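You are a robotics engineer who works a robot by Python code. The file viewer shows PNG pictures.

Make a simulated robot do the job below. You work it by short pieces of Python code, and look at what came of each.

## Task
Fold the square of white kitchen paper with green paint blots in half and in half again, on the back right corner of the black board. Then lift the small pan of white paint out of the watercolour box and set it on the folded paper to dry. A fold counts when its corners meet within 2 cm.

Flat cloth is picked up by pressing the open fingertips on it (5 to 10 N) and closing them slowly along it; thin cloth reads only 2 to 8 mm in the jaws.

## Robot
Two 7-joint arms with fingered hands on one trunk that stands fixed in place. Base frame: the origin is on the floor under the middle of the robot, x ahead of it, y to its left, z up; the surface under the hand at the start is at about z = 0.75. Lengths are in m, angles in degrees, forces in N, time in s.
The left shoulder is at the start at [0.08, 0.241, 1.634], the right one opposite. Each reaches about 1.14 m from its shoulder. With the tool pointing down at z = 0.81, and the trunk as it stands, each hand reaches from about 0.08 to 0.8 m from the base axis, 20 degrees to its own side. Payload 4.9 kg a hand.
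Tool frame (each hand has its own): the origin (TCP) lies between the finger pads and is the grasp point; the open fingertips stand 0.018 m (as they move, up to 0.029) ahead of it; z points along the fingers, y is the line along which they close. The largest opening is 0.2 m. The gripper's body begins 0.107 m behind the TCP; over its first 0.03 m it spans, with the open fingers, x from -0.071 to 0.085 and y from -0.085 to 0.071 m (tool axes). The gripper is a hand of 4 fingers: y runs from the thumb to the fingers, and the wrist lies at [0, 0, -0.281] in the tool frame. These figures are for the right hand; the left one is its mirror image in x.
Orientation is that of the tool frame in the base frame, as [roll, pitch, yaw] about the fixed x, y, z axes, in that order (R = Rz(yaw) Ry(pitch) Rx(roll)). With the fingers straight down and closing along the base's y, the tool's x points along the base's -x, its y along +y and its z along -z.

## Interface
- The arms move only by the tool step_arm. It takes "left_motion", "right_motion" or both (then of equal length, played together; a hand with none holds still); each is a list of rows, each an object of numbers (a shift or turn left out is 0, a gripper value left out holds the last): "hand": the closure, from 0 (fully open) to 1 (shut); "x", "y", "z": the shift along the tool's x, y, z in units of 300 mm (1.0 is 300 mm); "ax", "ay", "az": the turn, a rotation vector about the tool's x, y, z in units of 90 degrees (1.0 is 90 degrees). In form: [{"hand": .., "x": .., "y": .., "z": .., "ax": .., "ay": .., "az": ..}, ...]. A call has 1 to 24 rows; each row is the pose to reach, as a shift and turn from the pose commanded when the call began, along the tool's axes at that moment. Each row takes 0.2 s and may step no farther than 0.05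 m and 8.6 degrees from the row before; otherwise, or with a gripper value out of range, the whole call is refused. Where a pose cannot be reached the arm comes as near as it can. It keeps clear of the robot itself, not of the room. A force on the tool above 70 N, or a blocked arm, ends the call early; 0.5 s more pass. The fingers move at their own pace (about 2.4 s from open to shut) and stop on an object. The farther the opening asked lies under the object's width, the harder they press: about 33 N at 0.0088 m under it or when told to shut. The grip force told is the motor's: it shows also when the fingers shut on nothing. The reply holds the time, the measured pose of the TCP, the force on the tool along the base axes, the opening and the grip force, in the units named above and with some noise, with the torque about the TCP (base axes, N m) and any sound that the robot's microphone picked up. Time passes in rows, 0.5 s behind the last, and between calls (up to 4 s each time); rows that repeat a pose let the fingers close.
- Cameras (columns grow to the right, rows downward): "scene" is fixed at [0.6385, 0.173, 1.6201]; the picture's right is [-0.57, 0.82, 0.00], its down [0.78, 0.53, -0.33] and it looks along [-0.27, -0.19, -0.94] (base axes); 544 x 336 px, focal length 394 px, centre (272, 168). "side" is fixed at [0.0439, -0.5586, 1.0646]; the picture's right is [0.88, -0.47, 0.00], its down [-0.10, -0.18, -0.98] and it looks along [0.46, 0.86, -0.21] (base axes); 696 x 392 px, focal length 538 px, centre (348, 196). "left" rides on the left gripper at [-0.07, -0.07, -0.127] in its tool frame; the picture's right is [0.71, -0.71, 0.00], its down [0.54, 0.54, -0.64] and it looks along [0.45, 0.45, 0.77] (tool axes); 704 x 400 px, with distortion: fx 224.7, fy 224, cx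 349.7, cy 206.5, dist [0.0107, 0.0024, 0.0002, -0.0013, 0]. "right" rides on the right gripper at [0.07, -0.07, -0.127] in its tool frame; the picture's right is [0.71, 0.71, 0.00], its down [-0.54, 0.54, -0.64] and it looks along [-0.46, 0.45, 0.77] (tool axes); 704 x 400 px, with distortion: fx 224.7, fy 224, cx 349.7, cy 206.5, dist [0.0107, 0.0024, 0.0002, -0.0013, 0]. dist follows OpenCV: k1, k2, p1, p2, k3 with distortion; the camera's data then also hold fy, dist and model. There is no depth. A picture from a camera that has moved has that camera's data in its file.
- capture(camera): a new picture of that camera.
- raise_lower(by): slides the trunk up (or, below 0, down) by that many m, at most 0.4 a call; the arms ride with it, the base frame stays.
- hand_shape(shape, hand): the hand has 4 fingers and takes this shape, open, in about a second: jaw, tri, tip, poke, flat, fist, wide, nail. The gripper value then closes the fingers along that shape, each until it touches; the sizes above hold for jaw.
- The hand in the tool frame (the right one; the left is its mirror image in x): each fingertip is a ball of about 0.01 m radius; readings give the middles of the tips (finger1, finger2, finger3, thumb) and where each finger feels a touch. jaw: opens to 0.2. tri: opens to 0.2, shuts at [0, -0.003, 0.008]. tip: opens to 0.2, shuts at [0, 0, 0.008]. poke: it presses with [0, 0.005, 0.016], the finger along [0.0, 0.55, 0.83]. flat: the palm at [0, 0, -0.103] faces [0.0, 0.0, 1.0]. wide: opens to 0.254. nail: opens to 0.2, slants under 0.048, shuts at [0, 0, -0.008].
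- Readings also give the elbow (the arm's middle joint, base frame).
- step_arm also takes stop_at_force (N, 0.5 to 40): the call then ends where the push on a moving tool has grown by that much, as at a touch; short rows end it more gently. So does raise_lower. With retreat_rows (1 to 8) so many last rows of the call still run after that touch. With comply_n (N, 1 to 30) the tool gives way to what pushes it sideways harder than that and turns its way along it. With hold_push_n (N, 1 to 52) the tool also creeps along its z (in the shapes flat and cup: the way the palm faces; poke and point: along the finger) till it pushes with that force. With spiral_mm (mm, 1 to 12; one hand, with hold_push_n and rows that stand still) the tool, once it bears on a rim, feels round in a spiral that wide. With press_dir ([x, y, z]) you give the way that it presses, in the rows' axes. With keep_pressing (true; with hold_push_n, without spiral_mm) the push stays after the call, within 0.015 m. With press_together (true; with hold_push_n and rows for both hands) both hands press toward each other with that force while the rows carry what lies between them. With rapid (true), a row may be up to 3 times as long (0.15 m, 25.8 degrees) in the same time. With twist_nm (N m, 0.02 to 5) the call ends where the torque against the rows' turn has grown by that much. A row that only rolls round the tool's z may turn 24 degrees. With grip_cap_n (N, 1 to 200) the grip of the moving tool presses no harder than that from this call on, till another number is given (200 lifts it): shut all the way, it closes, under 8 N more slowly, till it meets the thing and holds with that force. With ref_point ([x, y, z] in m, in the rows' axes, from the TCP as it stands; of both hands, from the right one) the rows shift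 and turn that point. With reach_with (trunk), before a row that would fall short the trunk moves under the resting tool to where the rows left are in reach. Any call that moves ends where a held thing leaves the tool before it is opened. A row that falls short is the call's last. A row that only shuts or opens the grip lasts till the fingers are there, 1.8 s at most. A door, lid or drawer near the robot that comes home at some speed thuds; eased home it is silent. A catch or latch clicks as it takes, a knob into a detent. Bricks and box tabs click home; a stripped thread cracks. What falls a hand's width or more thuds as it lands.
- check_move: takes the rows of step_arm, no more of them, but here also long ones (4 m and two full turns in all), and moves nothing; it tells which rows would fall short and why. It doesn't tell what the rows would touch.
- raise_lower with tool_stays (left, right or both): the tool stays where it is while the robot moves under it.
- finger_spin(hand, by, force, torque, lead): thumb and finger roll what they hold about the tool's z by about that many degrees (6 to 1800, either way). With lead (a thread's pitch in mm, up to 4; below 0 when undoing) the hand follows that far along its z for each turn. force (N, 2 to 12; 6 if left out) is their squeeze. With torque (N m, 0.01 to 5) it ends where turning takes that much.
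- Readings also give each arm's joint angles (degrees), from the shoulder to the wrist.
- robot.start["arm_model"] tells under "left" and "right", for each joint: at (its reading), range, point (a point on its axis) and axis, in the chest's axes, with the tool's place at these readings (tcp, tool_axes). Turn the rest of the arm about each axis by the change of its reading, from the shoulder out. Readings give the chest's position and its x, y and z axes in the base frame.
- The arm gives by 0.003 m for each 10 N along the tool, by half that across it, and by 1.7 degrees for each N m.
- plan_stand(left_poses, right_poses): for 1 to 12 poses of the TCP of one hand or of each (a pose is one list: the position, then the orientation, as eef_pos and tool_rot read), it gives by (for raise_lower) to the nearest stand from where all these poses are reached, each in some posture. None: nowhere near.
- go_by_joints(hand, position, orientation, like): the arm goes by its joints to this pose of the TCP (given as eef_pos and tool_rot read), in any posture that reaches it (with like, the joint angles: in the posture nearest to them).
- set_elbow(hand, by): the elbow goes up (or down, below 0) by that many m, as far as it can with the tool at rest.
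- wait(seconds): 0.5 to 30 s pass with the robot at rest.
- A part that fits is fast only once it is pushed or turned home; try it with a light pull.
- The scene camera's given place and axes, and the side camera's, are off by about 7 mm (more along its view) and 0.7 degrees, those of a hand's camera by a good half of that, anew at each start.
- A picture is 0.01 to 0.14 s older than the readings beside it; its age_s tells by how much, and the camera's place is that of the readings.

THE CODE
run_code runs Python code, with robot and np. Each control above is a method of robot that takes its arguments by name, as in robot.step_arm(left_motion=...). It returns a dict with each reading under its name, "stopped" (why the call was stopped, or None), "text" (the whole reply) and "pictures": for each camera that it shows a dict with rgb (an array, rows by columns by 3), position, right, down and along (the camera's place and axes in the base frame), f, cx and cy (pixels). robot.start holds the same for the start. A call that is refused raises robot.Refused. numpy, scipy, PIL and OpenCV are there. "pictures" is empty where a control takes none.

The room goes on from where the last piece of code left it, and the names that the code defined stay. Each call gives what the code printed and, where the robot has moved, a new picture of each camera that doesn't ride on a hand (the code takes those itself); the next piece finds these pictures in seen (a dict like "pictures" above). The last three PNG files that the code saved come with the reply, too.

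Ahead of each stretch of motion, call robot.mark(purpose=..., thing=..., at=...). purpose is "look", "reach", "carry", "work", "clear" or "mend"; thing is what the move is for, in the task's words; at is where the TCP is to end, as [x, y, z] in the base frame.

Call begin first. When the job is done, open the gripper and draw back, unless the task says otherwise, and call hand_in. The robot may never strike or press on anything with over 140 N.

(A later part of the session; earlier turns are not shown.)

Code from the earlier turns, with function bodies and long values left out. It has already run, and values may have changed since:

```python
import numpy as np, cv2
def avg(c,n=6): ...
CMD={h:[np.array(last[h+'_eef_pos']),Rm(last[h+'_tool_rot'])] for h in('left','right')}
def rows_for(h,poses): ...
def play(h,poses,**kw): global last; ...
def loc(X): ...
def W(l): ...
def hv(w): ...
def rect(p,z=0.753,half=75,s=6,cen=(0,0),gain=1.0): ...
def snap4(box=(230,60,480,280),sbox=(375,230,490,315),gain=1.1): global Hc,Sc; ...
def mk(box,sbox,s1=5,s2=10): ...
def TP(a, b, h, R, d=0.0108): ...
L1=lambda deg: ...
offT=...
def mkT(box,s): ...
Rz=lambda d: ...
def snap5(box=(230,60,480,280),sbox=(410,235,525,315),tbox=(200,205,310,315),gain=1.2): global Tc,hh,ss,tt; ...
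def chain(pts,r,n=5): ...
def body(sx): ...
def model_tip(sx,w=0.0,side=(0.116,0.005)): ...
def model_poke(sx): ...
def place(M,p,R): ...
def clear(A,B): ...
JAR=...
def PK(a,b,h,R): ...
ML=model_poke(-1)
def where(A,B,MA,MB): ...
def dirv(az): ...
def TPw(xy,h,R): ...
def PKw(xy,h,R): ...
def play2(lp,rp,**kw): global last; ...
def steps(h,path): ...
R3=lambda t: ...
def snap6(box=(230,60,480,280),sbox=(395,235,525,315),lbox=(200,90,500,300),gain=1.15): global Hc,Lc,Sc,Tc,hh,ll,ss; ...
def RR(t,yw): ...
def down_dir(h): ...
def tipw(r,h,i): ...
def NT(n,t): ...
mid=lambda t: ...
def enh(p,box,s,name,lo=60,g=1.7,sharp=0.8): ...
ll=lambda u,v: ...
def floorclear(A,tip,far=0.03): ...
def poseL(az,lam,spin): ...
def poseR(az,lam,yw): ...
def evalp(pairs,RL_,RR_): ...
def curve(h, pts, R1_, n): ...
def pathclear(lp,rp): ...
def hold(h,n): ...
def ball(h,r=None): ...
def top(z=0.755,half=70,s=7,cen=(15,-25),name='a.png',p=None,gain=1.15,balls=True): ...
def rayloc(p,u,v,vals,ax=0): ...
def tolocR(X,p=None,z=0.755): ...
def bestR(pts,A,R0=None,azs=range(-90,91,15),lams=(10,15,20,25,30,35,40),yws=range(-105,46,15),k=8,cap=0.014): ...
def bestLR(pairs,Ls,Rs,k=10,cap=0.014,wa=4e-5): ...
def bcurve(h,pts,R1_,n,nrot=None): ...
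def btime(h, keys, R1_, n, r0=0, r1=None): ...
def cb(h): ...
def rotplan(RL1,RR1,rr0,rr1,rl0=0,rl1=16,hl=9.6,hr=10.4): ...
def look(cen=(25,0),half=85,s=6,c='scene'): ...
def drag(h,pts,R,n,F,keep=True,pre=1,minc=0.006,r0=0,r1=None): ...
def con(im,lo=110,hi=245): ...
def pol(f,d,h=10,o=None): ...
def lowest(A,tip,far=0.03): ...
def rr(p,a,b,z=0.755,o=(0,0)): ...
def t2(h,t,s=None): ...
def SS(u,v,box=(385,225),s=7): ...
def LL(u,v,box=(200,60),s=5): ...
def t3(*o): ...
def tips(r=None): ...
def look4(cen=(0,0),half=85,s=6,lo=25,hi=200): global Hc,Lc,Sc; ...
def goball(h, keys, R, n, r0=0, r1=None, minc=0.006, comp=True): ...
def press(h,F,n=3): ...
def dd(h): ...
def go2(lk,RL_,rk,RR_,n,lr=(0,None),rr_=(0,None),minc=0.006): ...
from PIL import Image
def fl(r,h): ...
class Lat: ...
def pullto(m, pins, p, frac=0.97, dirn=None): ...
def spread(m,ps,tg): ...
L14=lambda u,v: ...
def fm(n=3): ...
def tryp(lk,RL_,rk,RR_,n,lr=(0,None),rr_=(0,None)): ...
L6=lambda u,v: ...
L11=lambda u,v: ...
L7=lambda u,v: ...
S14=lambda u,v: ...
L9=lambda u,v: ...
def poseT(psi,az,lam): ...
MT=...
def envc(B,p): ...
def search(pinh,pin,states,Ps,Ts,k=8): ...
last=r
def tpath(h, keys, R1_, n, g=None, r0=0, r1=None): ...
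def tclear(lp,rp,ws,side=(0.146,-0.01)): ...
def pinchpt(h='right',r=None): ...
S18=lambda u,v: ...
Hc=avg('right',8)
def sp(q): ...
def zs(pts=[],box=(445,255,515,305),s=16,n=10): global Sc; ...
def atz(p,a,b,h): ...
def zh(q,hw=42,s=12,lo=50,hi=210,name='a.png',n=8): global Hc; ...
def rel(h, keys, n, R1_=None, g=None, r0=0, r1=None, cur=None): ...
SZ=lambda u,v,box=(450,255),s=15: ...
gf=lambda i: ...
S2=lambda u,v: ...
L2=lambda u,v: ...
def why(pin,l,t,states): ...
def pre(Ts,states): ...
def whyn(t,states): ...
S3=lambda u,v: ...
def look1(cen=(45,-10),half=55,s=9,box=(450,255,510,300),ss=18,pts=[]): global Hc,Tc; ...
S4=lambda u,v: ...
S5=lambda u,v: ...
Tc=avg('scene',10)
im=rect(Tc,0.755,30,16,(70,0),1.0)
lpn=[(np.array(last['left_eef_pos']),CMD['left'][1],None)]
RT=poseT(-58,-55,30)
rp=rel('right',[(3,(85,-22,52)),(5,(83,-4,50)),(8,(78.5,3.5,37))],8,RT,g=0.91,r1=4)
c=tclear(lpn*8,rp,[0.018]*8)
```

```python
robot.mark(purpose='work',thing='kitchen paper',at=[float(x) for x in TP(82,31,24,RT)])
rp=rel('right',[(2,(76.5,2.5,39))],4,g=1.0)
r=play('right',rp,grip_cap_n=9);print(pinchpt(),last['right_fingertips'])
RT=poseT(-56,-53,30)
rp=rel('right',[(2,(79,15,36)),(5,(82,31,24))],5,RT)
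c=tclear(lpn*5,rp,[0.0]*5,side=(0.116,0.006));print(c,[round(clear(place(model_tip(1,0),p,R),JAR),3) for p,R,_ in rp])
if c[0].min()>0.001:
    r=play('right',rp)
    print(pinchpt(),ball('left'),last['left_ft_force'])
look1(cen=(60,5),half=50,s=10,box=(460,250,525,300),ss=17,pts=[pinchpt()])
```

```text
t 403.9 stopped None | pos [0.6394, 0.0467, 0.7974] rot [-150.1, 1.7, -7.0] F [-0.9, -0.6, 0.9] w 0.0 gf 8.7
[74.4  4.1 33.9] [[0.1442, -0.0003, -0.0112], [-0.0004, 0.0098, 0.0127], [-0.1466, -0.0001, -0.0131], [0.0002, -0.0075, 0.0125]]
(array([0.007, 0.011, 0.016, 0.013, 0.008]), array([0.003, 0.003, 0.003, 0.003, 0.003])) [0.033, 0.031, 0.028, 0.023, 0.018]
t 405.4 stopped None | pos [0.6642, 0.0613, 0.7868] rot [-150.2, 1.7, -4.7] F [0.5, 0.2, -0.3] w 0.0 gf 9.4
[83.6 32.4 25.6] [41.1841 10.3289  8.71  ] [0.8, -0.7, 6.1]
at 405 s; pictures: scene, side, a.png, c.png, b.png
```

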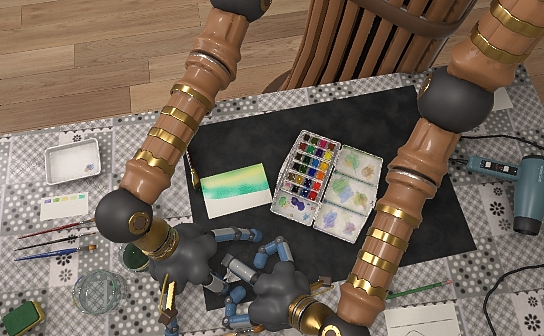

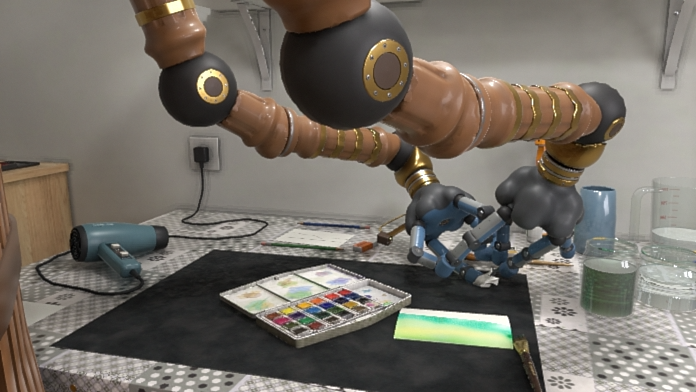

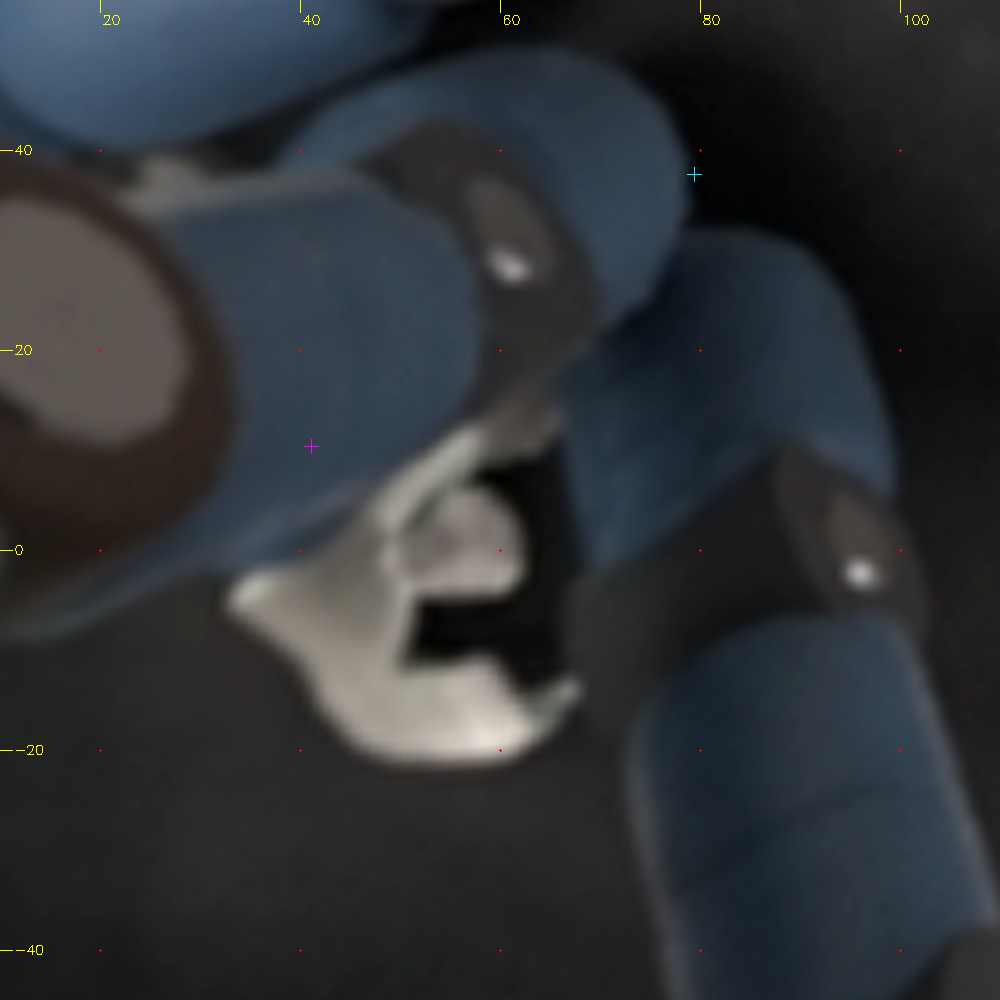

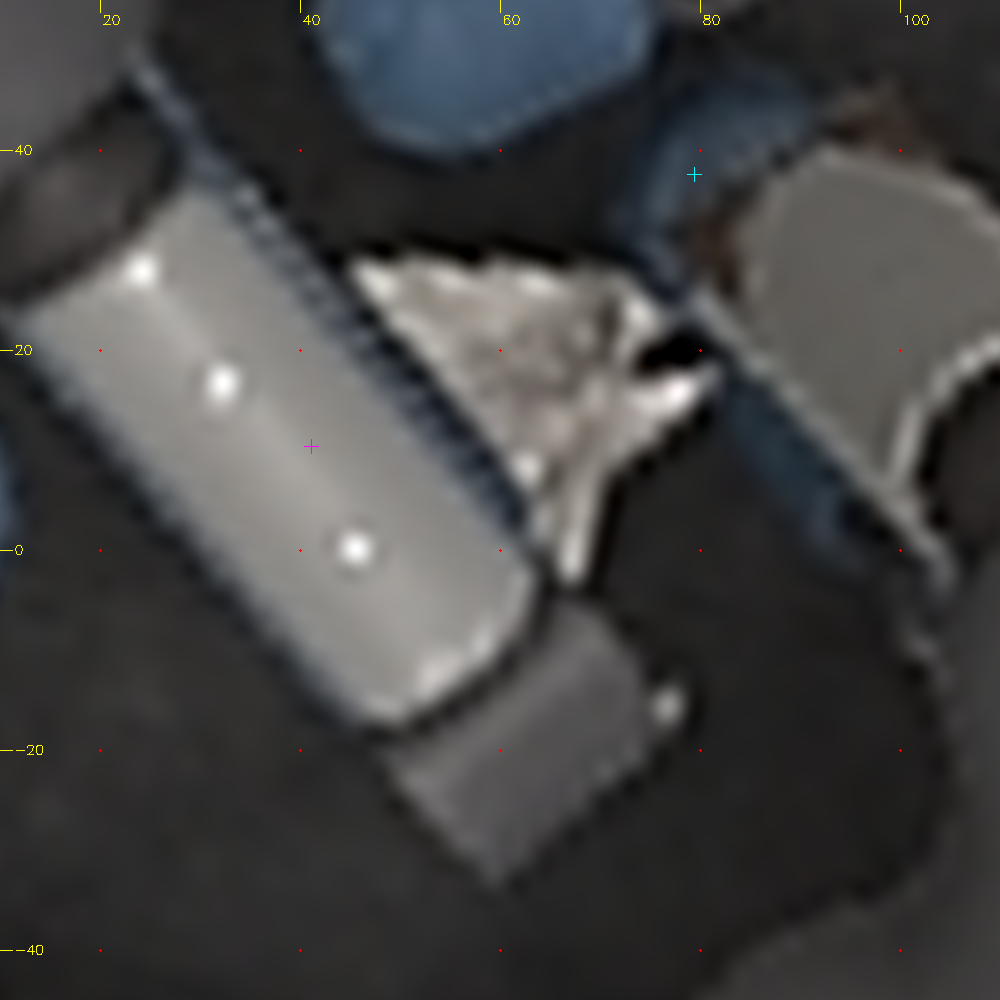

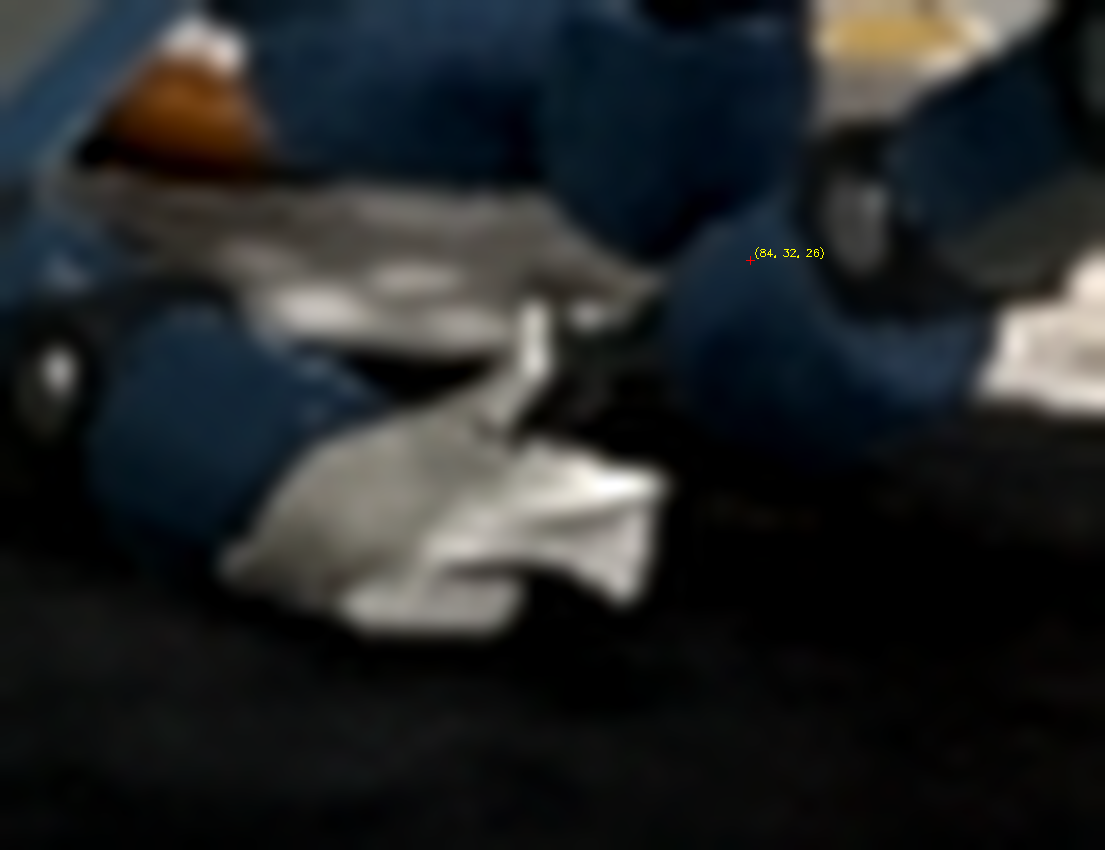

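```python
RT=poseT(-56,-54,18)
robot.mark(purpose='clear',thing='kitchen paper',at=[float(x) for x in TP(85,-50,46,RT)])
rp=rel('right',[(1,(83.5,33,22)),(3,(86,33,22)),(5,(102,34,26)),(8,(104,-5,44)),(11,(85,-50,46))],11,RT,g=lambda i:1.0 if i<=1 else 0.93,r0=2,r1=5)
c=tclear(lpn*11,rp,[0,0.008]+[0.014]*9);print(c,steps('right',rp))
jc=[round(clear(place(model_tip(1,0.014,(0.146,-0.01)),p,R),JAR),3) for p,R,_ in rp];print(jc)
if c[0].min()>0.0 and min(jc)>0.008:
    r=play('right',rp)
    print(pinchpt(),ball('left'),last['left_ft_force'])
    look((60,5),50,10);zs([],box=(460,250,525,300),s=17,n=6)
```

```text
(array([0.008, 0.006, 0.003, 0.004, 0.009, 0.02 , 0.027, 0.019, 0.013,
       0.01 , 0.014]), array([0.003, 0.003, 0.003, 0.003, 0.003, 0.003, 0.003, 0.003, 0.003,
       0.003, 0.003])) (np.float64(0.018), np.float64(4.5))
[0.016, 0.015, 0.022, 0.025, 0.026, 0.022, 0.02, 0.022, 0.028, 0.029, 0.02]
t 408.7 stopped None | pos [0.6123, -0.0001, 0.8091] rot [-161.7, 0.9, -5.1] F [0.4, -0.3, -0.5] w 0.0146 gf 0.2
[ 84.9 -51.1  49.4] [42.242  11.238   8.0514] [-0.6, -0.6, 7.8]
at 409 s; pictures: scene, side, a.png, c.png, b.png
```

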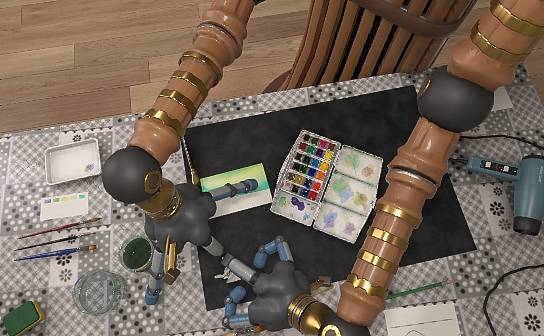

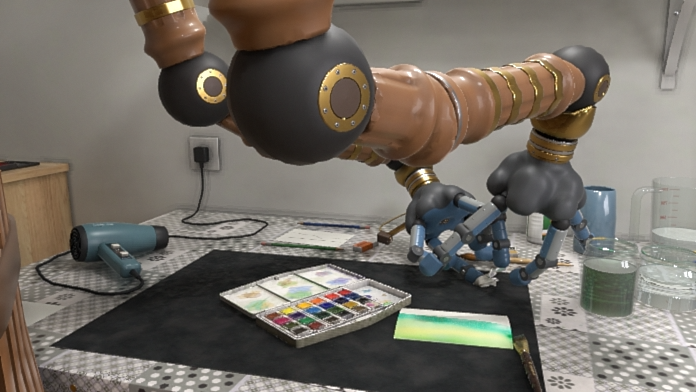

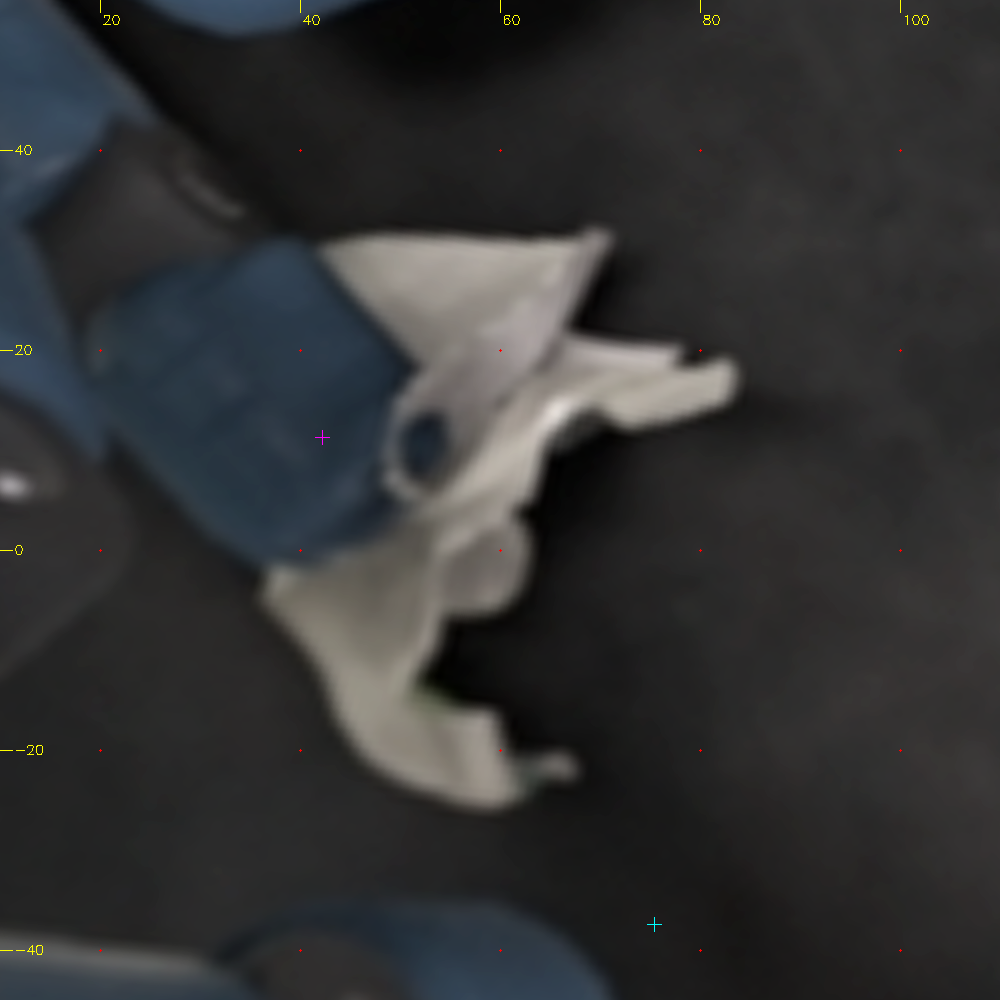

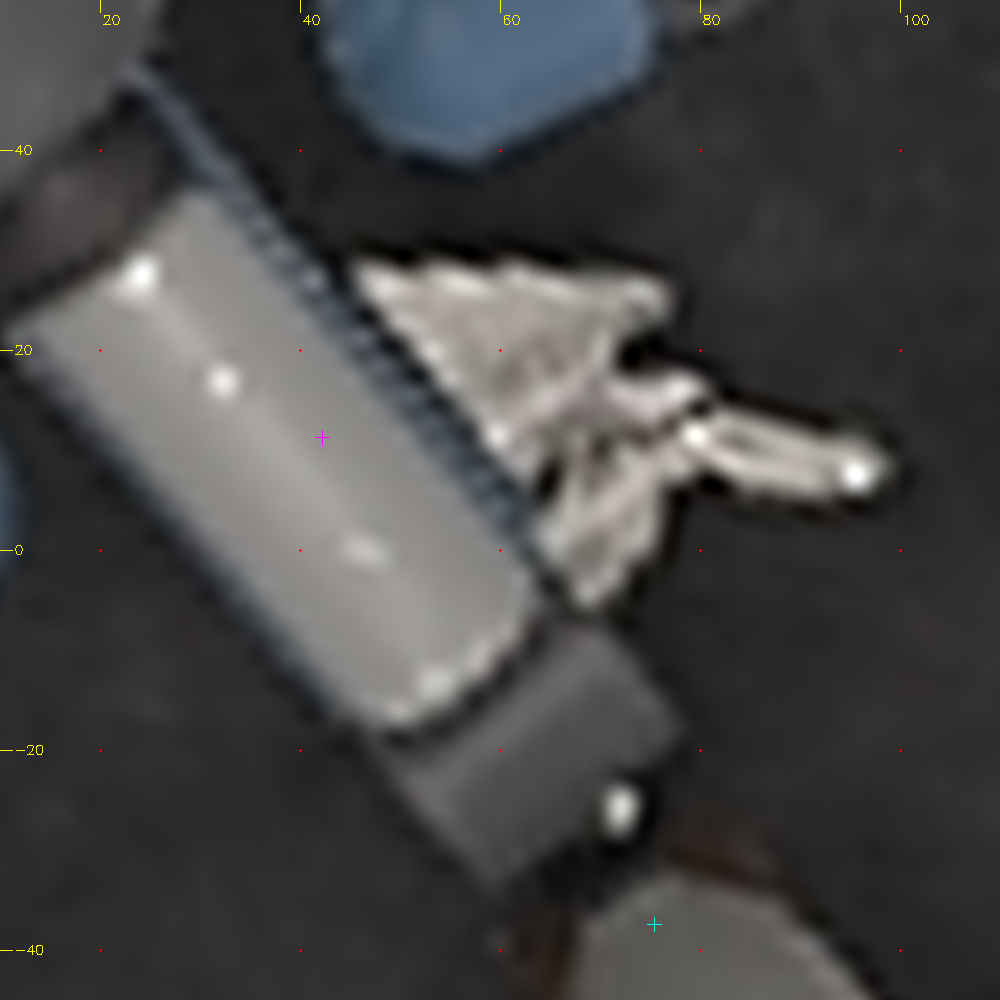

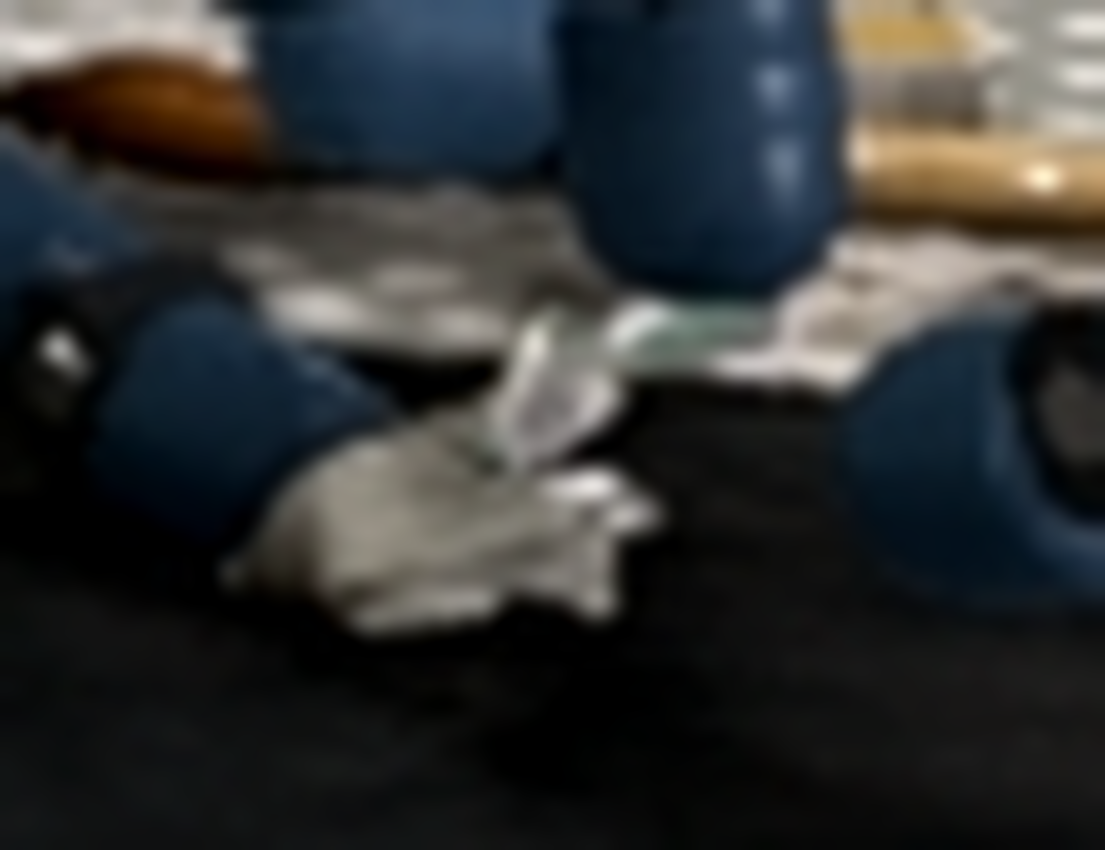

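```python
print('Dtip',t2((84,17.5),(98,8)),'Droot',t2((67,15),(79,11)),'Cblade',t3(rr(Hc,67,-21.5),SZ(605,608,(460,250),17)),t3(rr(Hc,63,-22.5),SZ(590,480,(460,250),17)))
Ps=[(az,lam,sp_) for az in (160,170,180,190,200) for lam in (44,48,51) for sp_ in (-20,-10,0,10,20,30)]
T1=[(psi,psi+d_,lam) for psi in (-45,-35,-25,-15,-5) for d_ in (-4,4) for lam in (16,22,28)]
T3=[(psi,psi+d_,lam) for psi in (-45,-35,-25,-15,-5,5) for d_ in (-4,4) for lam in (22,28,34,40)]
P1=pre(T1,[((63,-20,19),'p'),((63,-20,17),'c')])
P2=pre(T3,[((68,-5,38),'c'),((66,14,42),'c')])
P3=pre(T3,[((56,32,32),'c'),((46,36,22),'c')])
print(len(P1),len(P2),len(P3))
for pin in [(38,3,10),(40,8,10)]:
    res=[]
    for l in Ps:
        R=poseL(*l);A=place(ML,PK(*pin,R),R);e=floorclear(A,W(pin))
        if e<0.002: continue
        cs=[max((round(clear(A,B),3),t) for t,B in P_) for P_ in (P1,P2,P3)]
        res.append((min(c[0] for c in cs),round(e,3),l,cs))
    res.sort(reverse=True);print(pin)
    for q in res[:8]:print(*q)
```

```text
Dtip (array([92.2, 14.3, 38.8]), [0.0015, 0.0015]) Droot (array([74.6, 14.3, 25.6]), [0.0002, 0.0002]) Cblade (array([ 68.6, -20.8,   8. ]), [0.0001, 0.0001]) (array([ 67.6, -19.8,  19.5]), [0.0012, 0.0012])
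24 34 22
(38, 3, 10)
-0.003 0.003 (160, 51, -20) [(-0.003, (-45, -41, 28)), (0.011, (-45, -41, 34)), (-0.003, (5, 1, 40))]
-0.004 0.004 (200, 48, 10) [(0.006, (-5, -9, 22)), (-0.004, (5, 9, 40)), (-0.004, (-35, -39, 22))]
-0.004 0.003 (180, 48, 0) [(-0.001, (-5, -9, 22)), (-0.004, (5, 9, 40)), (0.006, (-5, -9, 22))]
-0.004 0.003 (160, 48, 0) [(-0.002, (-5, -9, 16)), (-0.004, (5, 1, 40)), (0.004, (5, 1, 40))]
-0.005 0.004 (160, 48, -20) [(-0.005, (-45, -41, 28)), (0.009, (-45, -41, 34)), (-0.005, (5, 1, 40))]
-0.005 0.003 (190, 48, 0) [(0.0, (-5, -9, 22)), (-0.005, (5, 9, 40)), (0.004, (-5, -9, 22))]
-0.005 0.003 (170, 48, 0) [(-0.001, (-5, -9, 22)), (-0.005, (5, 9, 40)), (0.007, (-5, -9, 40))]
-0.006 0.004 (190, 48, 10) [(0.007, (-5, -9, 22)), (-0.006, (5, 9, 40)), (-0.001, (-45, -49, 22))]
(40, 8, 10)
-0.006 0.003 (160, 48, 0) [(0.003, (-5, -9, 16)), (-0.006, (5, 9, 40)), (0.003, (5, 1, 40))]
-0.007 0.004 (200, 48, 10) [(0.005, (-15, -19, 22)), (-0.004, (5, 1, 40)), (-0.007, (-45, -49, 22))]
-0.007 0.004 (190, 48, 10) [(0.007, (-5, -1, 22)), (-0.007, (5, 1, 40)), (-0.006, (-45, -49, 22))]
-0.007 0.004 (190, 48, -10) [(-0.007, (-5, -9, 22)), (-0.007, (5, 1, 40)), (0.009, (-5, -9, 28))]
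-0.007 0.003 (160, 51, -20) [(-0.007, (-45, -41, 28)), (0.006, (-45, -41, 34)), (-0.001, (5, 1, 40))]
-0.008 0.006 (200, 44, 10) [(0.004, (-15, -11, 22)), (-0.007, (5, 1, 40)), (-0.008, (-45, -49, 22))]
-0.008 0.004 (200, 48, -10) [(-0.006, (-5, -9, 22)), (-0.008, (5, 1, 40)), (0.006, (5, 1, 28))]
-0.008 0.003 (170, 48, 0) [(0.004, (-5, -9, 22)), (-0.008, (5, 9, 40)), (0.002, (-15, -19, 22))]
at 409 s; pictures: none, as the robot has not moved
```

```python
pin=(37,1,10)
azs=[-38,-20,0,20,40,60,75,90]
zz={-38:18,-20:26,0:33,20:35,40:33,60:27,75:22,90:20}
Ts=[(psi,psi+d_,lam) for psi in (-50,-40,-30,-20,-10,0) for d_ in (-4,4) for lam in (22,30,38)]
Bc={t:(poseT(*t),place(MT[1,'c'],TP(0,0,0,poseT(*t)),poseT(*t))) for t in Ts}
def shiftB(B,q):
    B=B.copy();B[:,:3]+=W(q)-W((0,0,0));return B
out=[]
for l in [(az,lam,sp_) for az in (160,170,180,190,200) for lam in (48,51) for sp_ in (-15,-5,5,15)]:
    R=poseL(*l);A=place(ML,PK(*pin,R),R);e=floorclear(A,W(pin))
    if e<0.002: continue
    for t in Ts:
        rs=[]
        for a in azs:
            ok=99
            for rad in (28,32,36,40,44,48):
                q=(pin[0]+rad*np.cos(np.radians(a)),pin[1]+rad*np.sin(np.radians(a)),zz[a]);B=shiftB(Bc[t][1],q)
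                if clear(A,B)>0.002:
                    if clear(B,JAR)>0.008: ok=rad
                    break
            rs.append(ok)
            if ok==99 and a<75: break
        if len(rs)>=7: out.append((max(rs[:7]),sum(rs),l,t,rs))
out.sort()
for o in out[:20]:print(o)
```

```text
(44, 304, (190, 48, 5), (0, 4, 30), [32, 40, 44, 44, 44, 36, 32, 32])
(44, 363, (190, 51, 15), (0, 4, 30), [28, 28, 36, 40, 44, 44, 44, 99])
(44, 371, (200, 48, 5), (0, 4, 30), [32, 36, 44, 44, 44, 36, 36, 99])
(48, 328, (180, 51, 15), (0, 4, 30), [28, 28, 36, 44, 48, 48, 48, 48])
(48, 336, (170, 51, 15), (0, 4, 30), [28, 32, 40, 48, 48, 48, 48, 44])
(48, 379, (190, 48, 15), (0, 4, 30), [28, 28, 36, 44, 48, 48, 48, 99])
(99, 382, (160, 51, -15), (-40, -36, 30), [40, 32, 28, 28, 28, 28, 99, 99])
(99, 410, (160, 51, -15), (0, -4, 22), [48, 44, 36, 28, 28, 28, 99, 99])
(99, 410, (200, 51, 15), (0, 4, 30), [28, 28, 32, 36, 44, 44, 99, 99])
(99, 422, (200, 48, 15), (0, 4, 30), [28, 28, 36, 40, 44, 48, 99, 99])
(99, 430, (200, 51, 15), (0, 4, 22), [28, 28, 36, 44, 48, 48, 99, 99])
(99, 442, (190, 51, 15), (-10, -6, 22), [28, 32, 40, 48, 48, 48, 99, 99])
at 409 s; pictures: none, as the robot has not moved
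```

```python
azs=[-38,-15,15,40,60,75,90]
zz={-38:18,-15:28,15:35,40:33,60:27,75:22,90:20}
Ts=[(psi,psi+d_,lam) for psi in (-50,-40,-30,-20,-10,0,10) for d_ in (-4,4) for lam in (22,30,38)]
Bc={t:(poseT(*t),place(MT[1,'c'],TP(0,0,0,poseT(*t)),poseT(*t))) for t in Ts}
out=[]
for l in [(az,lam,sp_) for az in (150,160,170,180,190) for lam in (48,51) for sp_ in (-25,-15,-8,0)]:
    R=poseL(*l);A=place(ML,PK(*pin,R),R);e=floorclear(A,W(pin))
    if e<0.002: continue
    row=[]
    for a in azs:
        rad={-38:35,-15:37,15:37,40:37,60:37,75:37,90:37}[a]
        q=(pin[0]+rad*np.cos(np.radians(a)),pin[1]+rad*np.sin(np.radians(a)),zz[a]);cs=[]
        for t in Ts:
            B=shiftB(Bc[t][1],q);cs.append((min(clear(A,B),clear(B,JAR)-0.006),t))
        b=max(cs);row.append((int(b[0]*1000),b[1]))
    out.append((min(x[0] for x in row[:6]),l,row))
out.sort(reverse=True)
for o in out[:10]:print(o)
```

```text
(2, (180, 48, 0), [(3, (10, 6, 30)), (3, (10, 6, 38)), (2, (0, 4, 38)), (7, (-10, -6, 38)), (12, (-10, -6, 22)), (14, (10, 14, 38)), (5, (10, 6, 38))])
(2, (170, 48, 0), [(3, (-50, -46, 38)), (2, (10, 6, 38)), (3, (0, 4, 38)), (9, (-10, -6, 38)), (14, (-10, -6, 38)), (9, (10, 6, 38)), (0, (10, 6, 38))])
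(2, (160, 48, 0), [(2, (-50, -46, 38)), (2, (-50, -46, 38)), (5, (-40, -36, 30)), (12, (-30, -26, 22)), (12, (10, 14, 38)), (3, (10, 6, 38)), (-5, (10, 6, 38))])
(1, (190, 48, 0), [(5, (10, 6, 30)), (4, (10, 6, 38)), (1, (0, 4, 38)), (6, (-50, -46, 22)), (10, (0, 4, 38)), (14, (0, 4, 22)), (11, (10, 14, 38))])
(0, (190, 48, -8), [(0, (-40, -44, 38)), (0, (10, 6, 38)), (4, (0, 4, 38)), (12, (-10, -6, 38)), (17, (0, 4, 38)), (16, (10, 14, 38)), (7, (10, 6, 38))])
(0, (170, 48, -8), [(0, (-50, -46, 38)), (2, (-50, -46, 38)), (8, (0, 4, 38)), (16, (-20, -16, 30)), (14, (10, 6, 38)), (5, (10, 6, 38)), (-3, (10, 6, 38))])
(0, (170, 48, -15), [(0, (-50, -46, 38)), (6, (-50, -46, 30)), (15, (-40, -36, 22)), (21, (0, 4, 38)), (11, (10, 6, 38)), (1, (10, 6, 38)), (-6, (10, 6, 38))])
(0, (160, 48, -8), [(1, (-50, -46, 38)), (4, (10, 6, 38)), (12, (-40, -36, 22)), (17, (0, 4, 38)), (9, (10, 6, 38)), (0, (10, 6, 38)), (-8, (10, 6, 38))])
(-1, (180, 48, -8), [(-1, (-40, -44, 38)), (1, (10, 6, 38)), (6, (0, 4, 38)), (15, (-20, -16, 22)), (19, (-10, -6, 38)), (11, (10, 6, 38)), (2, (-50, -46, 38))])
(-1, (160, 51, -15), [(3, (-50, -46, 38)), (11, (-50, -46, 30)), (20, (-40, -36, 22)), (19, (10, 6, 38)), (7, (10, 6, 38)), (-1, (10, 6, 38)), (-9, (10, 6, 38))])
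at 409 s; pictures: none, as the robot has not moved
```

```python
RLq=poseL(180,48,0);RT=poseT(2,4,27)
b0=ball('left')
lp=rel('left',[(1,b0+(-2,2,8)),(3,(33,12,32)),(6,(32,4,34)),(9,(36,1,28))],9,RLq,r0=2,r1=9,cur=b0)
rp=rel('right',[(4,(92,-42,50)),(9,(88,-25,46))],9,RT,g=0.91,r0=1,r1=9)
c=tclear(lp,rp,[0.018]*9);print(c,steps('left',lp),steps('right',rp))
print([round(clear(place(model_tip(1,0.018,(0.146,-0.01)),p,R),JAR),3) for p,R,_ in rp])
print(robot.check_move(left_motion=rows_for('left',lp),right_motion=rows_for('right',rp))['text'][:300])
for q,R in [((72,8,36),poseT(0,4,36)),((50,36,22),poseT(0,4,30)),((64,-20,18),RT)]:
    print(robot.check_move(right_motion=rows_for('right',[(TP(*q,R),R,None)]))['text'].split('\n')[0][:200])
```

```text
(array([0.016, 0.018, 0.019, 0.019, 0.018, 0.016, 0.014, 0.012, 0.009]), array([ 0.01 ,  0.019,  0.025,  0.014,  0.005, -0.002, -0.002,  0.002,
        0.009])) (np.float64(0.01), np.float64(8.1)) (np.float64(0.005), np.float64(8.4))
[0.021, 0.03, 0.025, 0.014, 0.005, -0.002, -0.002, 0.002, 0.009]
every row is in reach
left fingertips at the last pose, as now bent (base frame): [[0.558, 0.068, 0.81], [0.597, 0.08, 0.836], [0.601, 0.121, 0.81], [0.606, 0.073, 0.778]]
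right fingertips at the last pose, as now bent (base frame): [[0.727, 0.131, 0.814], [0.643, 0.011, 0.79], [0.551, -0.102, 0.819
every row is in reach
every row is in reach
every row is in reach
at 409 s; pictures: scene, side
```

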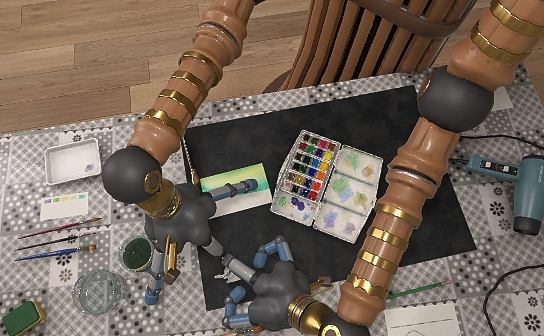

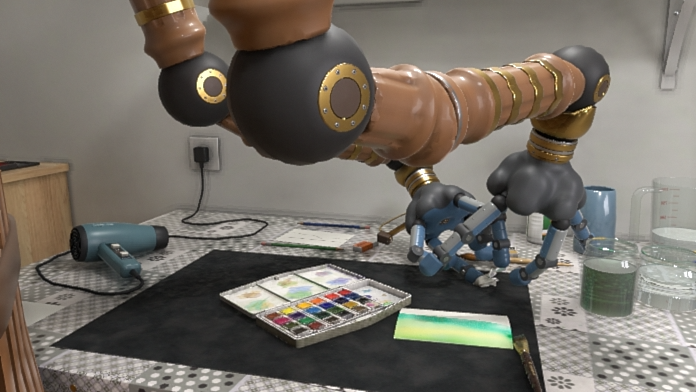

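```python
look1(cen=(62,5),half=50,s=9,box=(440,240,530,305),ss=12)
print(ball('left'),pinchpt())
```

```text
[42.242  11.238   8.0514] [ 84.9 -51.1  49.4]
at 409 s; pictures: a.png, c.png, b.png
```

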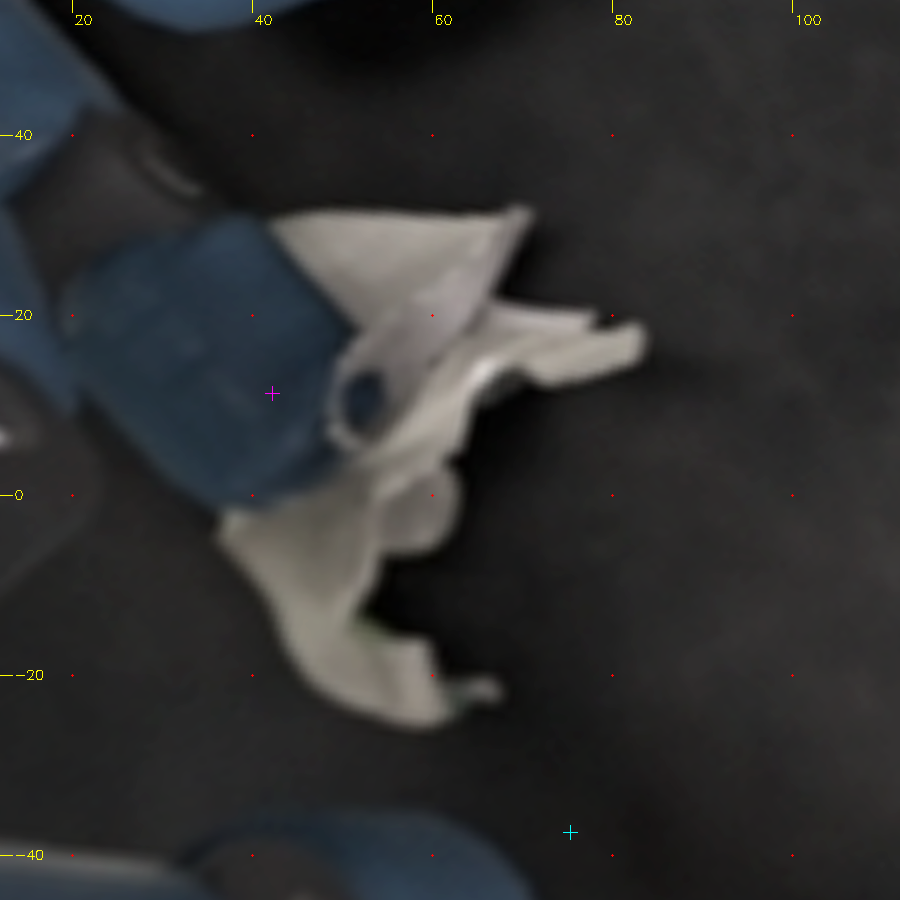

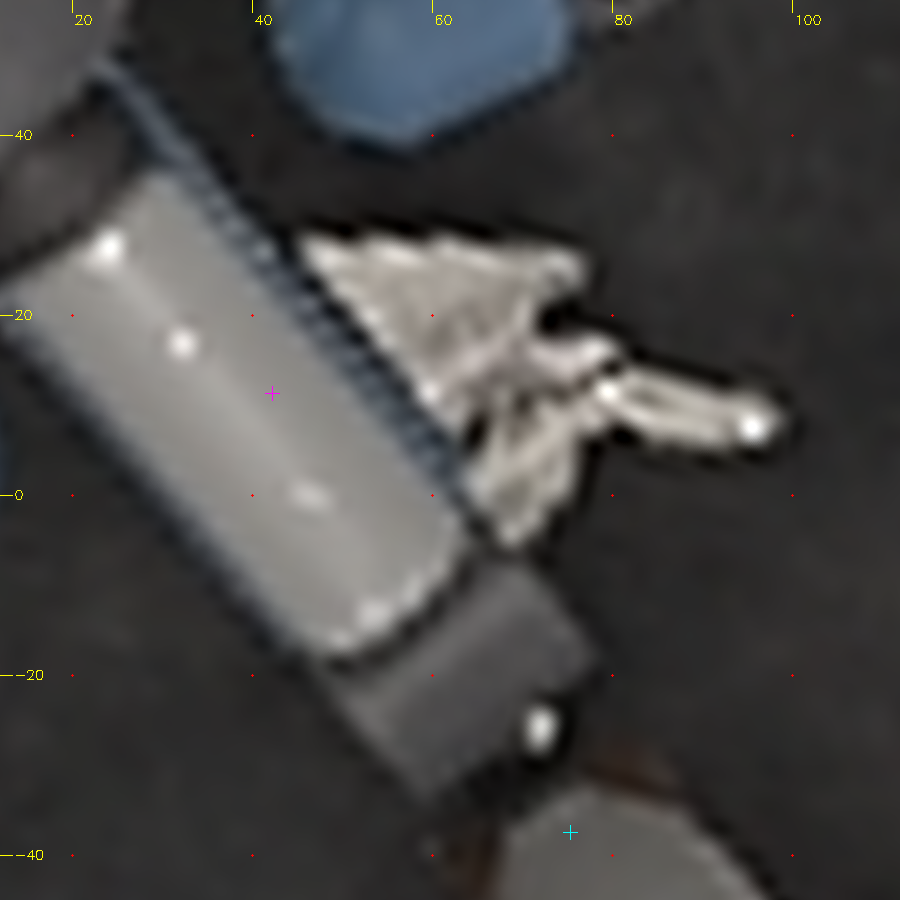

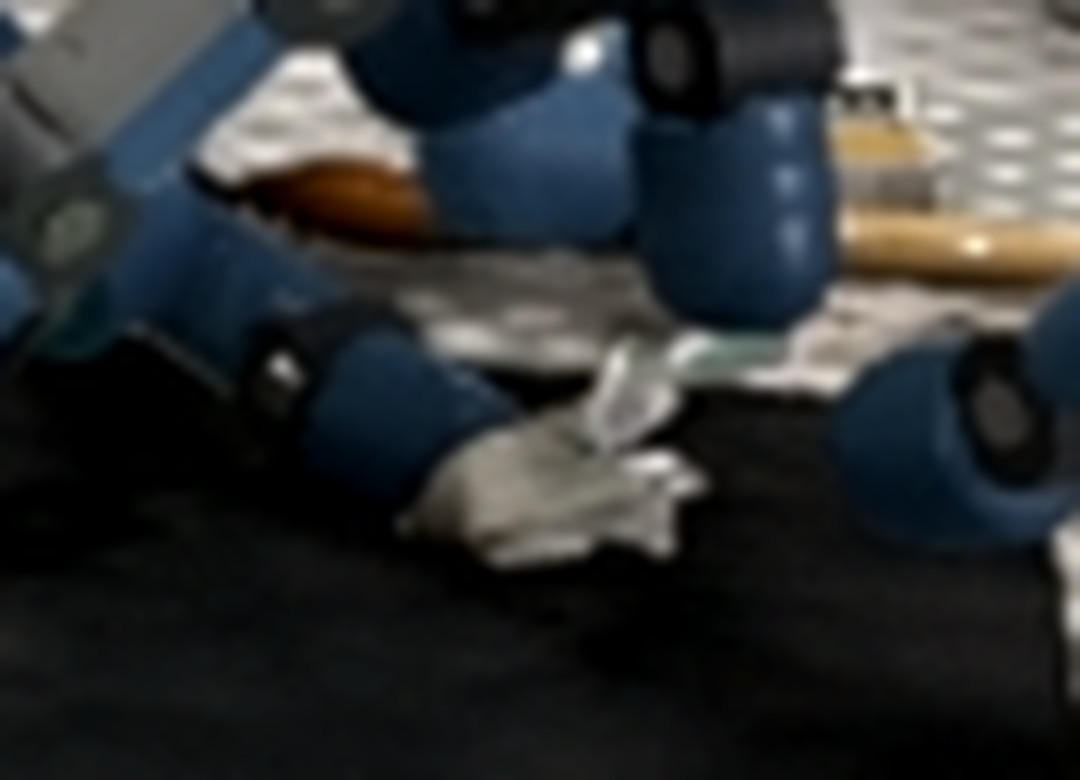

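```python
RLq=poseL(180,48,0)
for RT_,keys in [(poseT(2,4,27),[(5,(72,-44,52)),(10,(76,-25,46))]),(poseT(2,4,27),[(5,(68,-44,52)),(10,(72,-25,46))]),(poseT(6,4,27),[(5,(70,-42,55)),(10,(74,-24,46))])]:
    n=10
    lp=rel('left',[(3,(39,9,24)),(n,(36,1,28))],n,R1_=RLq,r0=2,cur=ball('left'))
    rp=rel('right',keys,n,R1_=RT_,g=0.93)
    print(*tclear(lp,rp,[0.0146]*n,side=(0.116,0.006)),sep='\n')
    print([round(clear(place(model_tip(1,0.0146,(0.116,0.006)),b[0],b[1]),JAR)*1000) for b in rp])
print(last['right_fingertips'],last['right_opening'] if 'right_opening' in last else last.keys())
```

```text
[0.013 0.011 0.01  0.01  0.01  0.01  0.009 0.008 0.006 0.004]
[0.008 0.014 0.018 0.019 0.02  0.021 0.016 0.014 0.015 0.017]
[28, 38, 37, 31, 26, 21, 16, 14, 15, 17]
[0.012 0.01  0.009 0.009 0.01  0.01  0.009 0.008 0.005 0.003]
[0.008 0.014 0.018 0.019 0.02  0.021 0.019 0.017 0.019 0.02 ]
[29, 40, 40, 34, 29, 24, 19, 17, 19, 20]
[0.012 0.01  0.009 0.009 0.01  0.01  0.01  0.009 0.007 0.005]
[0.008 0.014 0.018 0.019 0.02  0.021 0.018 0.018 0.019 0.022]
[29, 41, 38, 32, 28, 22, 18, 18, 19, 22]
[[0.146, -0.0002, -0.0126], [0.0006, 0.0173, 0.0083], [-0.146, -0.0001, -0.0128], [0.0001, -0.0178, 0.008]] dict_keys(['stopped', 'text', 't', 'left_eef_pos', 'left_tool_rot', 'left_ft_force', 'left_still pressing with', 'left_torque', 'left_grip_width', 'left_finger_force', 'left_shape', 'left_fingertips', 'left_joint angles', 'left_elbow', 'right_eef_pos', 'right_tool_rot', 'right_ft_force', 'right_torque', 'right_grip_width', 'right_finger_force', 'right_shape', 'right_fingertips', 'right_joint angles', 'right_elbow', "right joints allow a turn about the tool's z of", 'trunk travel left (down, up)', 'chest position', 'chest axes', 'pictures'])
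at 409 s; pictures: none, as the robot has not moved
```

```python
for RT_,keys in [(poseT(2,4,27),[(5,(72,-44,52)),(10,(76,-25,46))]),(poseT(2,4,27),[(5,(68,-44,52)),(10,(72,-28,46))]),(poseT(6,4,27),[(5,(70,-42,55)),(10,(74,-27,46))])]:
    n=10
    lp=rel('left',[(3,(39,9,24)),(n,(36,1,28))],n,R1_=RLq,r0=2,cur=ball('left'))
    rp=rel('right',keys,n,R1_=RT_,g=0.93)
    print(*tclear(lp,rp,[0.0146]*n),sep='\n')
    print([round(clear(place(model_tip(1,0.0146,(0.146,-0.012)),b[0],b[1]),JAR)*1000) for b in rp])
print(MT.keys())
why((37,1,9),(180,48,0),(2,4,27),[((63,-20,17),'o'),((63,-20,17),'c'),((72,0,32),'c'),((62,22,33),'c'),((46,37,22),'c')])
```

```text
[0.013 0.011 0.01  0.01  0.01  0.01  0.009 0.008 0.006 0.004]
[0.008 0.014 0.018 0.019 0.02  0.021 0.016 0.014 0.015 0.017]
[30, 40, 37, 31, 26, 21, 16, 14, 15, 17]
[0.012 0.01  0.009 0.009 0.01  0.01  0.01  0.009 0.007 0.006]
[0.008 0.014 0.018 0.019 0.02  0.021 0.019 0.017 0.018 0.018]
[31, 41, 40, 34, 29, 24, 19, 17, 18, 18]
[0.012 0.01  0.009 0.009 0.01  0.011 0.011 0.01  0.009 0.008]
[0.008 0.014 0.018 0.019 0.02  0.021 0.018 0.018 0.018 0.02 ]
[32, 44, 38, 32, 28, 22, 18, 18, 18, 20]
dict_keys([(1, 'o'), (1, 'c'), (-1, 'o'), (-1, 'c'), (1, 'n'), (-1, 'n'), (1, 'm'), (1, 'w'), (1, 'x'), (1, 'p')])
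(63, -20, 17) o -2.5 [46.  1. 99.] [ 45. -19.  98.] env 7.8
(63, -20, 17) c -1.8 [46.  1. 99.] [ 51. -19.  95.] env 7.9
(72, 0, 32) c -9.2 [46.  1. 99.] [60.  1. 98.] env 9.9
(62, 22, 33) c -1.4 [47.  1. 76.] [51. 22. 76.] env 10.9
(46, 37, 22) c 10.9 [ 4. 40. 36.] [36. 37. 47.] env -0.1
at 409 s; pictures: none, as the robot has not moved
```

```python
import itertools,time
def cl2(pin,l,t,q,key):
    Rl=poseL(*l);A=place(ML,PK(*pin,Rl),Rl);R=poseT(*t)
    B=place(MT[1,key],TP(*q,R),R)
    return clear(A,B)*1000, floorclear(B,W(q),0.045)*1000, clear(B,JAR)*1000
for l in [(180,48,0),(180,55,0),(180,60,0),(170,55,0),(160,55,0),(190,55,0)]:
    Rl=poseL(*l);p=PK(37,1,9,Rl);A=place(ML,p,Rl)
    print(l,'Lfloor',round(floorclear(A,W((37,1,9)))*1000,1))
    for t in [(2,4,27),(10,6,30),(10,6,35),(20,10,35),(0,0,35),(10,10,40),(25,10,40)]:
        print('  ',t,[tuple(int(round(x)) for x in cl2((37,1,9),l,t,q,k)) for q,k in [((63,-20,17),'o'),((63,-20,17),'c'),((70,0,32),'c'),((62,22,33),'c'),((56,36,24),'c')]])
```

```text
(180, 48, 0) Lfloor 2.5
   (2, 4, 27) [(-2, 8, 14), (-2, 8, 14), (-11, 10, 34), (-1, 11, 53), (13, 2, 62)]
   (10, 6, 30) [(3, 6, 15), (3, 5, 15), (-8, 16, 35), (-4, 17, 48), (8, 8, 55)]
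   (10, 6, 35) [(3, 2, 9), (4, 4, 9), (-5, 16, 27), (-2, 17, 40), (10, 8, 45)]
   (20, 10, 35) [(8, 2, 12), (8, -2, 12), (-3, 13, 19), (-4, 14, 33), (6, 5, 43)]
   (0, 0, 35) [(-1, 2, -5), (2, 9, -5), (-5, 11, 14), (0, 12, 35), (13, 3, 46)]
   (10, 10, 40) [(1, -2, 8), (4, 9, 8), (-1, 11, 22), (2, 12, 35), (13, 3, 41)]
   (25, 10, 40) [(12, -4, -2), (8, -11, -2), (2, 4, 7), (-2, 5, 24), (6, -4, 34)]
(180, 55, 0) Lfloor -4.0
   (2, 4, 27) [(-2, 8, 14), (2, 8, 14), (-3, 10, 34), (1, 11, 53), (13, 2, 62)]
   (10, 6, 30) [(4, 6, 15), (6, 5, 15), (0, 16, 35), (0, 17, 48), (10, 8, 55)]
   (10, 6, 35) [(6, 2, 9), (9, 4, 9), (4, 16, 27), (3, 17, 40), (12, 8, 45)]
   (20, 10, 35) [(11, 2, 12), (12, -2, 12), (5, 13, 19), (2, 14, 33), (9, 5, 43)]
   (0, 0, 35) [(2, 2, -5), (7, 9, -5), (3, 11, 14), (5, 12, 35), (15, 3, 46)]
   (10, 10, 40) [(6, -2, 8), (10, 9, 8), (7, 11, 22), (7, 12, 35), (16, 3, 41)]
   (25, 10, 40) [(15, -4, -2), (11, -11, -2), (10, 4, 7), (5, 5, 24), (11, -4, 34)]
(180, 60, 0) Lfloor -18.5
   (2, 4, 27) [(0, 8, 14), (5, 8, 14), (3, 10, 34), (5, 11, 53), (14, 2, 62)]
   (10, 6, 30) [(6, 6, 15), (10, 5, 15), (6, 16, 35), (4, 17, 48), (12, 8, 55)]
   (10, 6, 35) [(9, 2, 9), (11, 4, 9), (9, 16, 27), (7, 17, 40), (15, 8, 45)]
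   (20, 10, 35) [(13, 2, 12), (12, -2, 12), (11, 13, 19), (6, 14, 33), (12, 5, 43)]
   (0, 0, 35) [(5, 2, -5), (10, 9, -5), (9, 11, 14), (9, 12, 35), (17, 3, 46)]
   (10, 10, 40) [(9, -2, 8), (11, 9, 8), (13, 11, 22), (11, 12, 35), (19, 3, 41)]
   (25, 10, 40) [(15, -4, -2), (13, -11, -2), (15, 4, 7), (10, 5, 24), (14, -4, 34)]
(170, 55, 0) Lfloor -4.0
   (2, 4, 27) [(-2, 8, 14), (2, 8, 14), (-3, 10, 34), (2, 11, 53), (13, 2, 62)]
   (10, 6, 30) [(4, 6, 15), (6, 5, 15), (0, 16, 35), (0, 17, 48), (10, 8, 55)]
   (10, 6, 35) [(5, 2, 9), (9, 4, 9), (4, 16, 27), (3, 17, 40), (12, 8, 45)]
   (20, 10, 35) [(11, 2, 12), (4, -2, 12), (5, 13, 19), (2, 14, 33), (10, 5, 43)]
   (0, 0, 35) [(2, 2, -5), (6, 9, -5), (3, 11, 14), (5, 12, 35), (15, 3, 46)]
   (10, 10, 40) [(6, -2, 8), (10, 9, 8), (7, 11, 22), (7, 12, 35), (16, 3, 41)]
   (25, 10, 40) [(10, -4, -2), (-2, -11, -2), (10, 4, 7), (5, 5, 24), (11, -4, 34)]
(160, 55, 0) Lfloor -4.0
   (2, 4, 27) [(-2, 8, 14), (1, 8, 14), (-3, 10, 34), (2, 11, 53), (12, 2, 62)]
   (10, 6, 30) [(4, 6, 15), (6, 5, 15), (0, 16, 35), (1, 17, 48), (10, 8, 55)]
   (10, 6, 35) [(5, 2, 9), (9, 4, 9), (4, 16, 27), (4, 17, 40), (13, 8, 45)]
   (20, 10, 35) [(-2, 2, 12), (-10, -2, 12), (2, 13, 19), (2, 14, 33), (10, 5, 43)]
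   (0, 0, 35) [(1, 2, -5), (6, 9, -5), (3, 11, 14), (5, 12, 35), (14, 3, 46)]
   (10, 10, 40) [(5, -2, 8), (10, 9, 8), (7, 11, 22), (8, 12, 35), (15, 3, 41)]
   (25, 10, 40) [(-6, -4, -2), (-18, -11, -2), (-3, 4, 7), (3, 5, 24), (11, -4, 34)]
(190, 55, 0) Lfloor -4.0
   (2, 4, 27) [(-1, 8, 14), (2, 8, 14), (-3, 10, 34), (1, 11, 53), (13, 2, 62)]
   (10, 6, 30) [(4, 6, 15), (7, 5, 15), (0, 16, 35), (0, 17, 48), (10, 8, 55)]
   (10, 6, 35) [(6, 2, 9), (9, 4, 9), (4, 16, 27), (3, 17, 40), (12, 8, 45)]
   (20, 10, 35) [(11, 2, 12), (12, -2, 12), (5, 13, 19), (1, 14, 33), (9, 5, 43)]
   (0, 0, 35) [(2, 2, -5), (7, 9, -5), (3, 11, 14), (5, 12, 35), (14, 3, 46)]
   (10, 10, 40) [(6, -2, 8), (10, 9, 8), (7, 11, 22), (7, 12, 35), (16, 3, 41)]
   (25, 10, 40) [(15, -4, -2), (13, -11, -2), (10, 4, 7), (4, 5, 24), (10, -4, 34)]
at 409 s; pictures: none, as the robot has not moved
```

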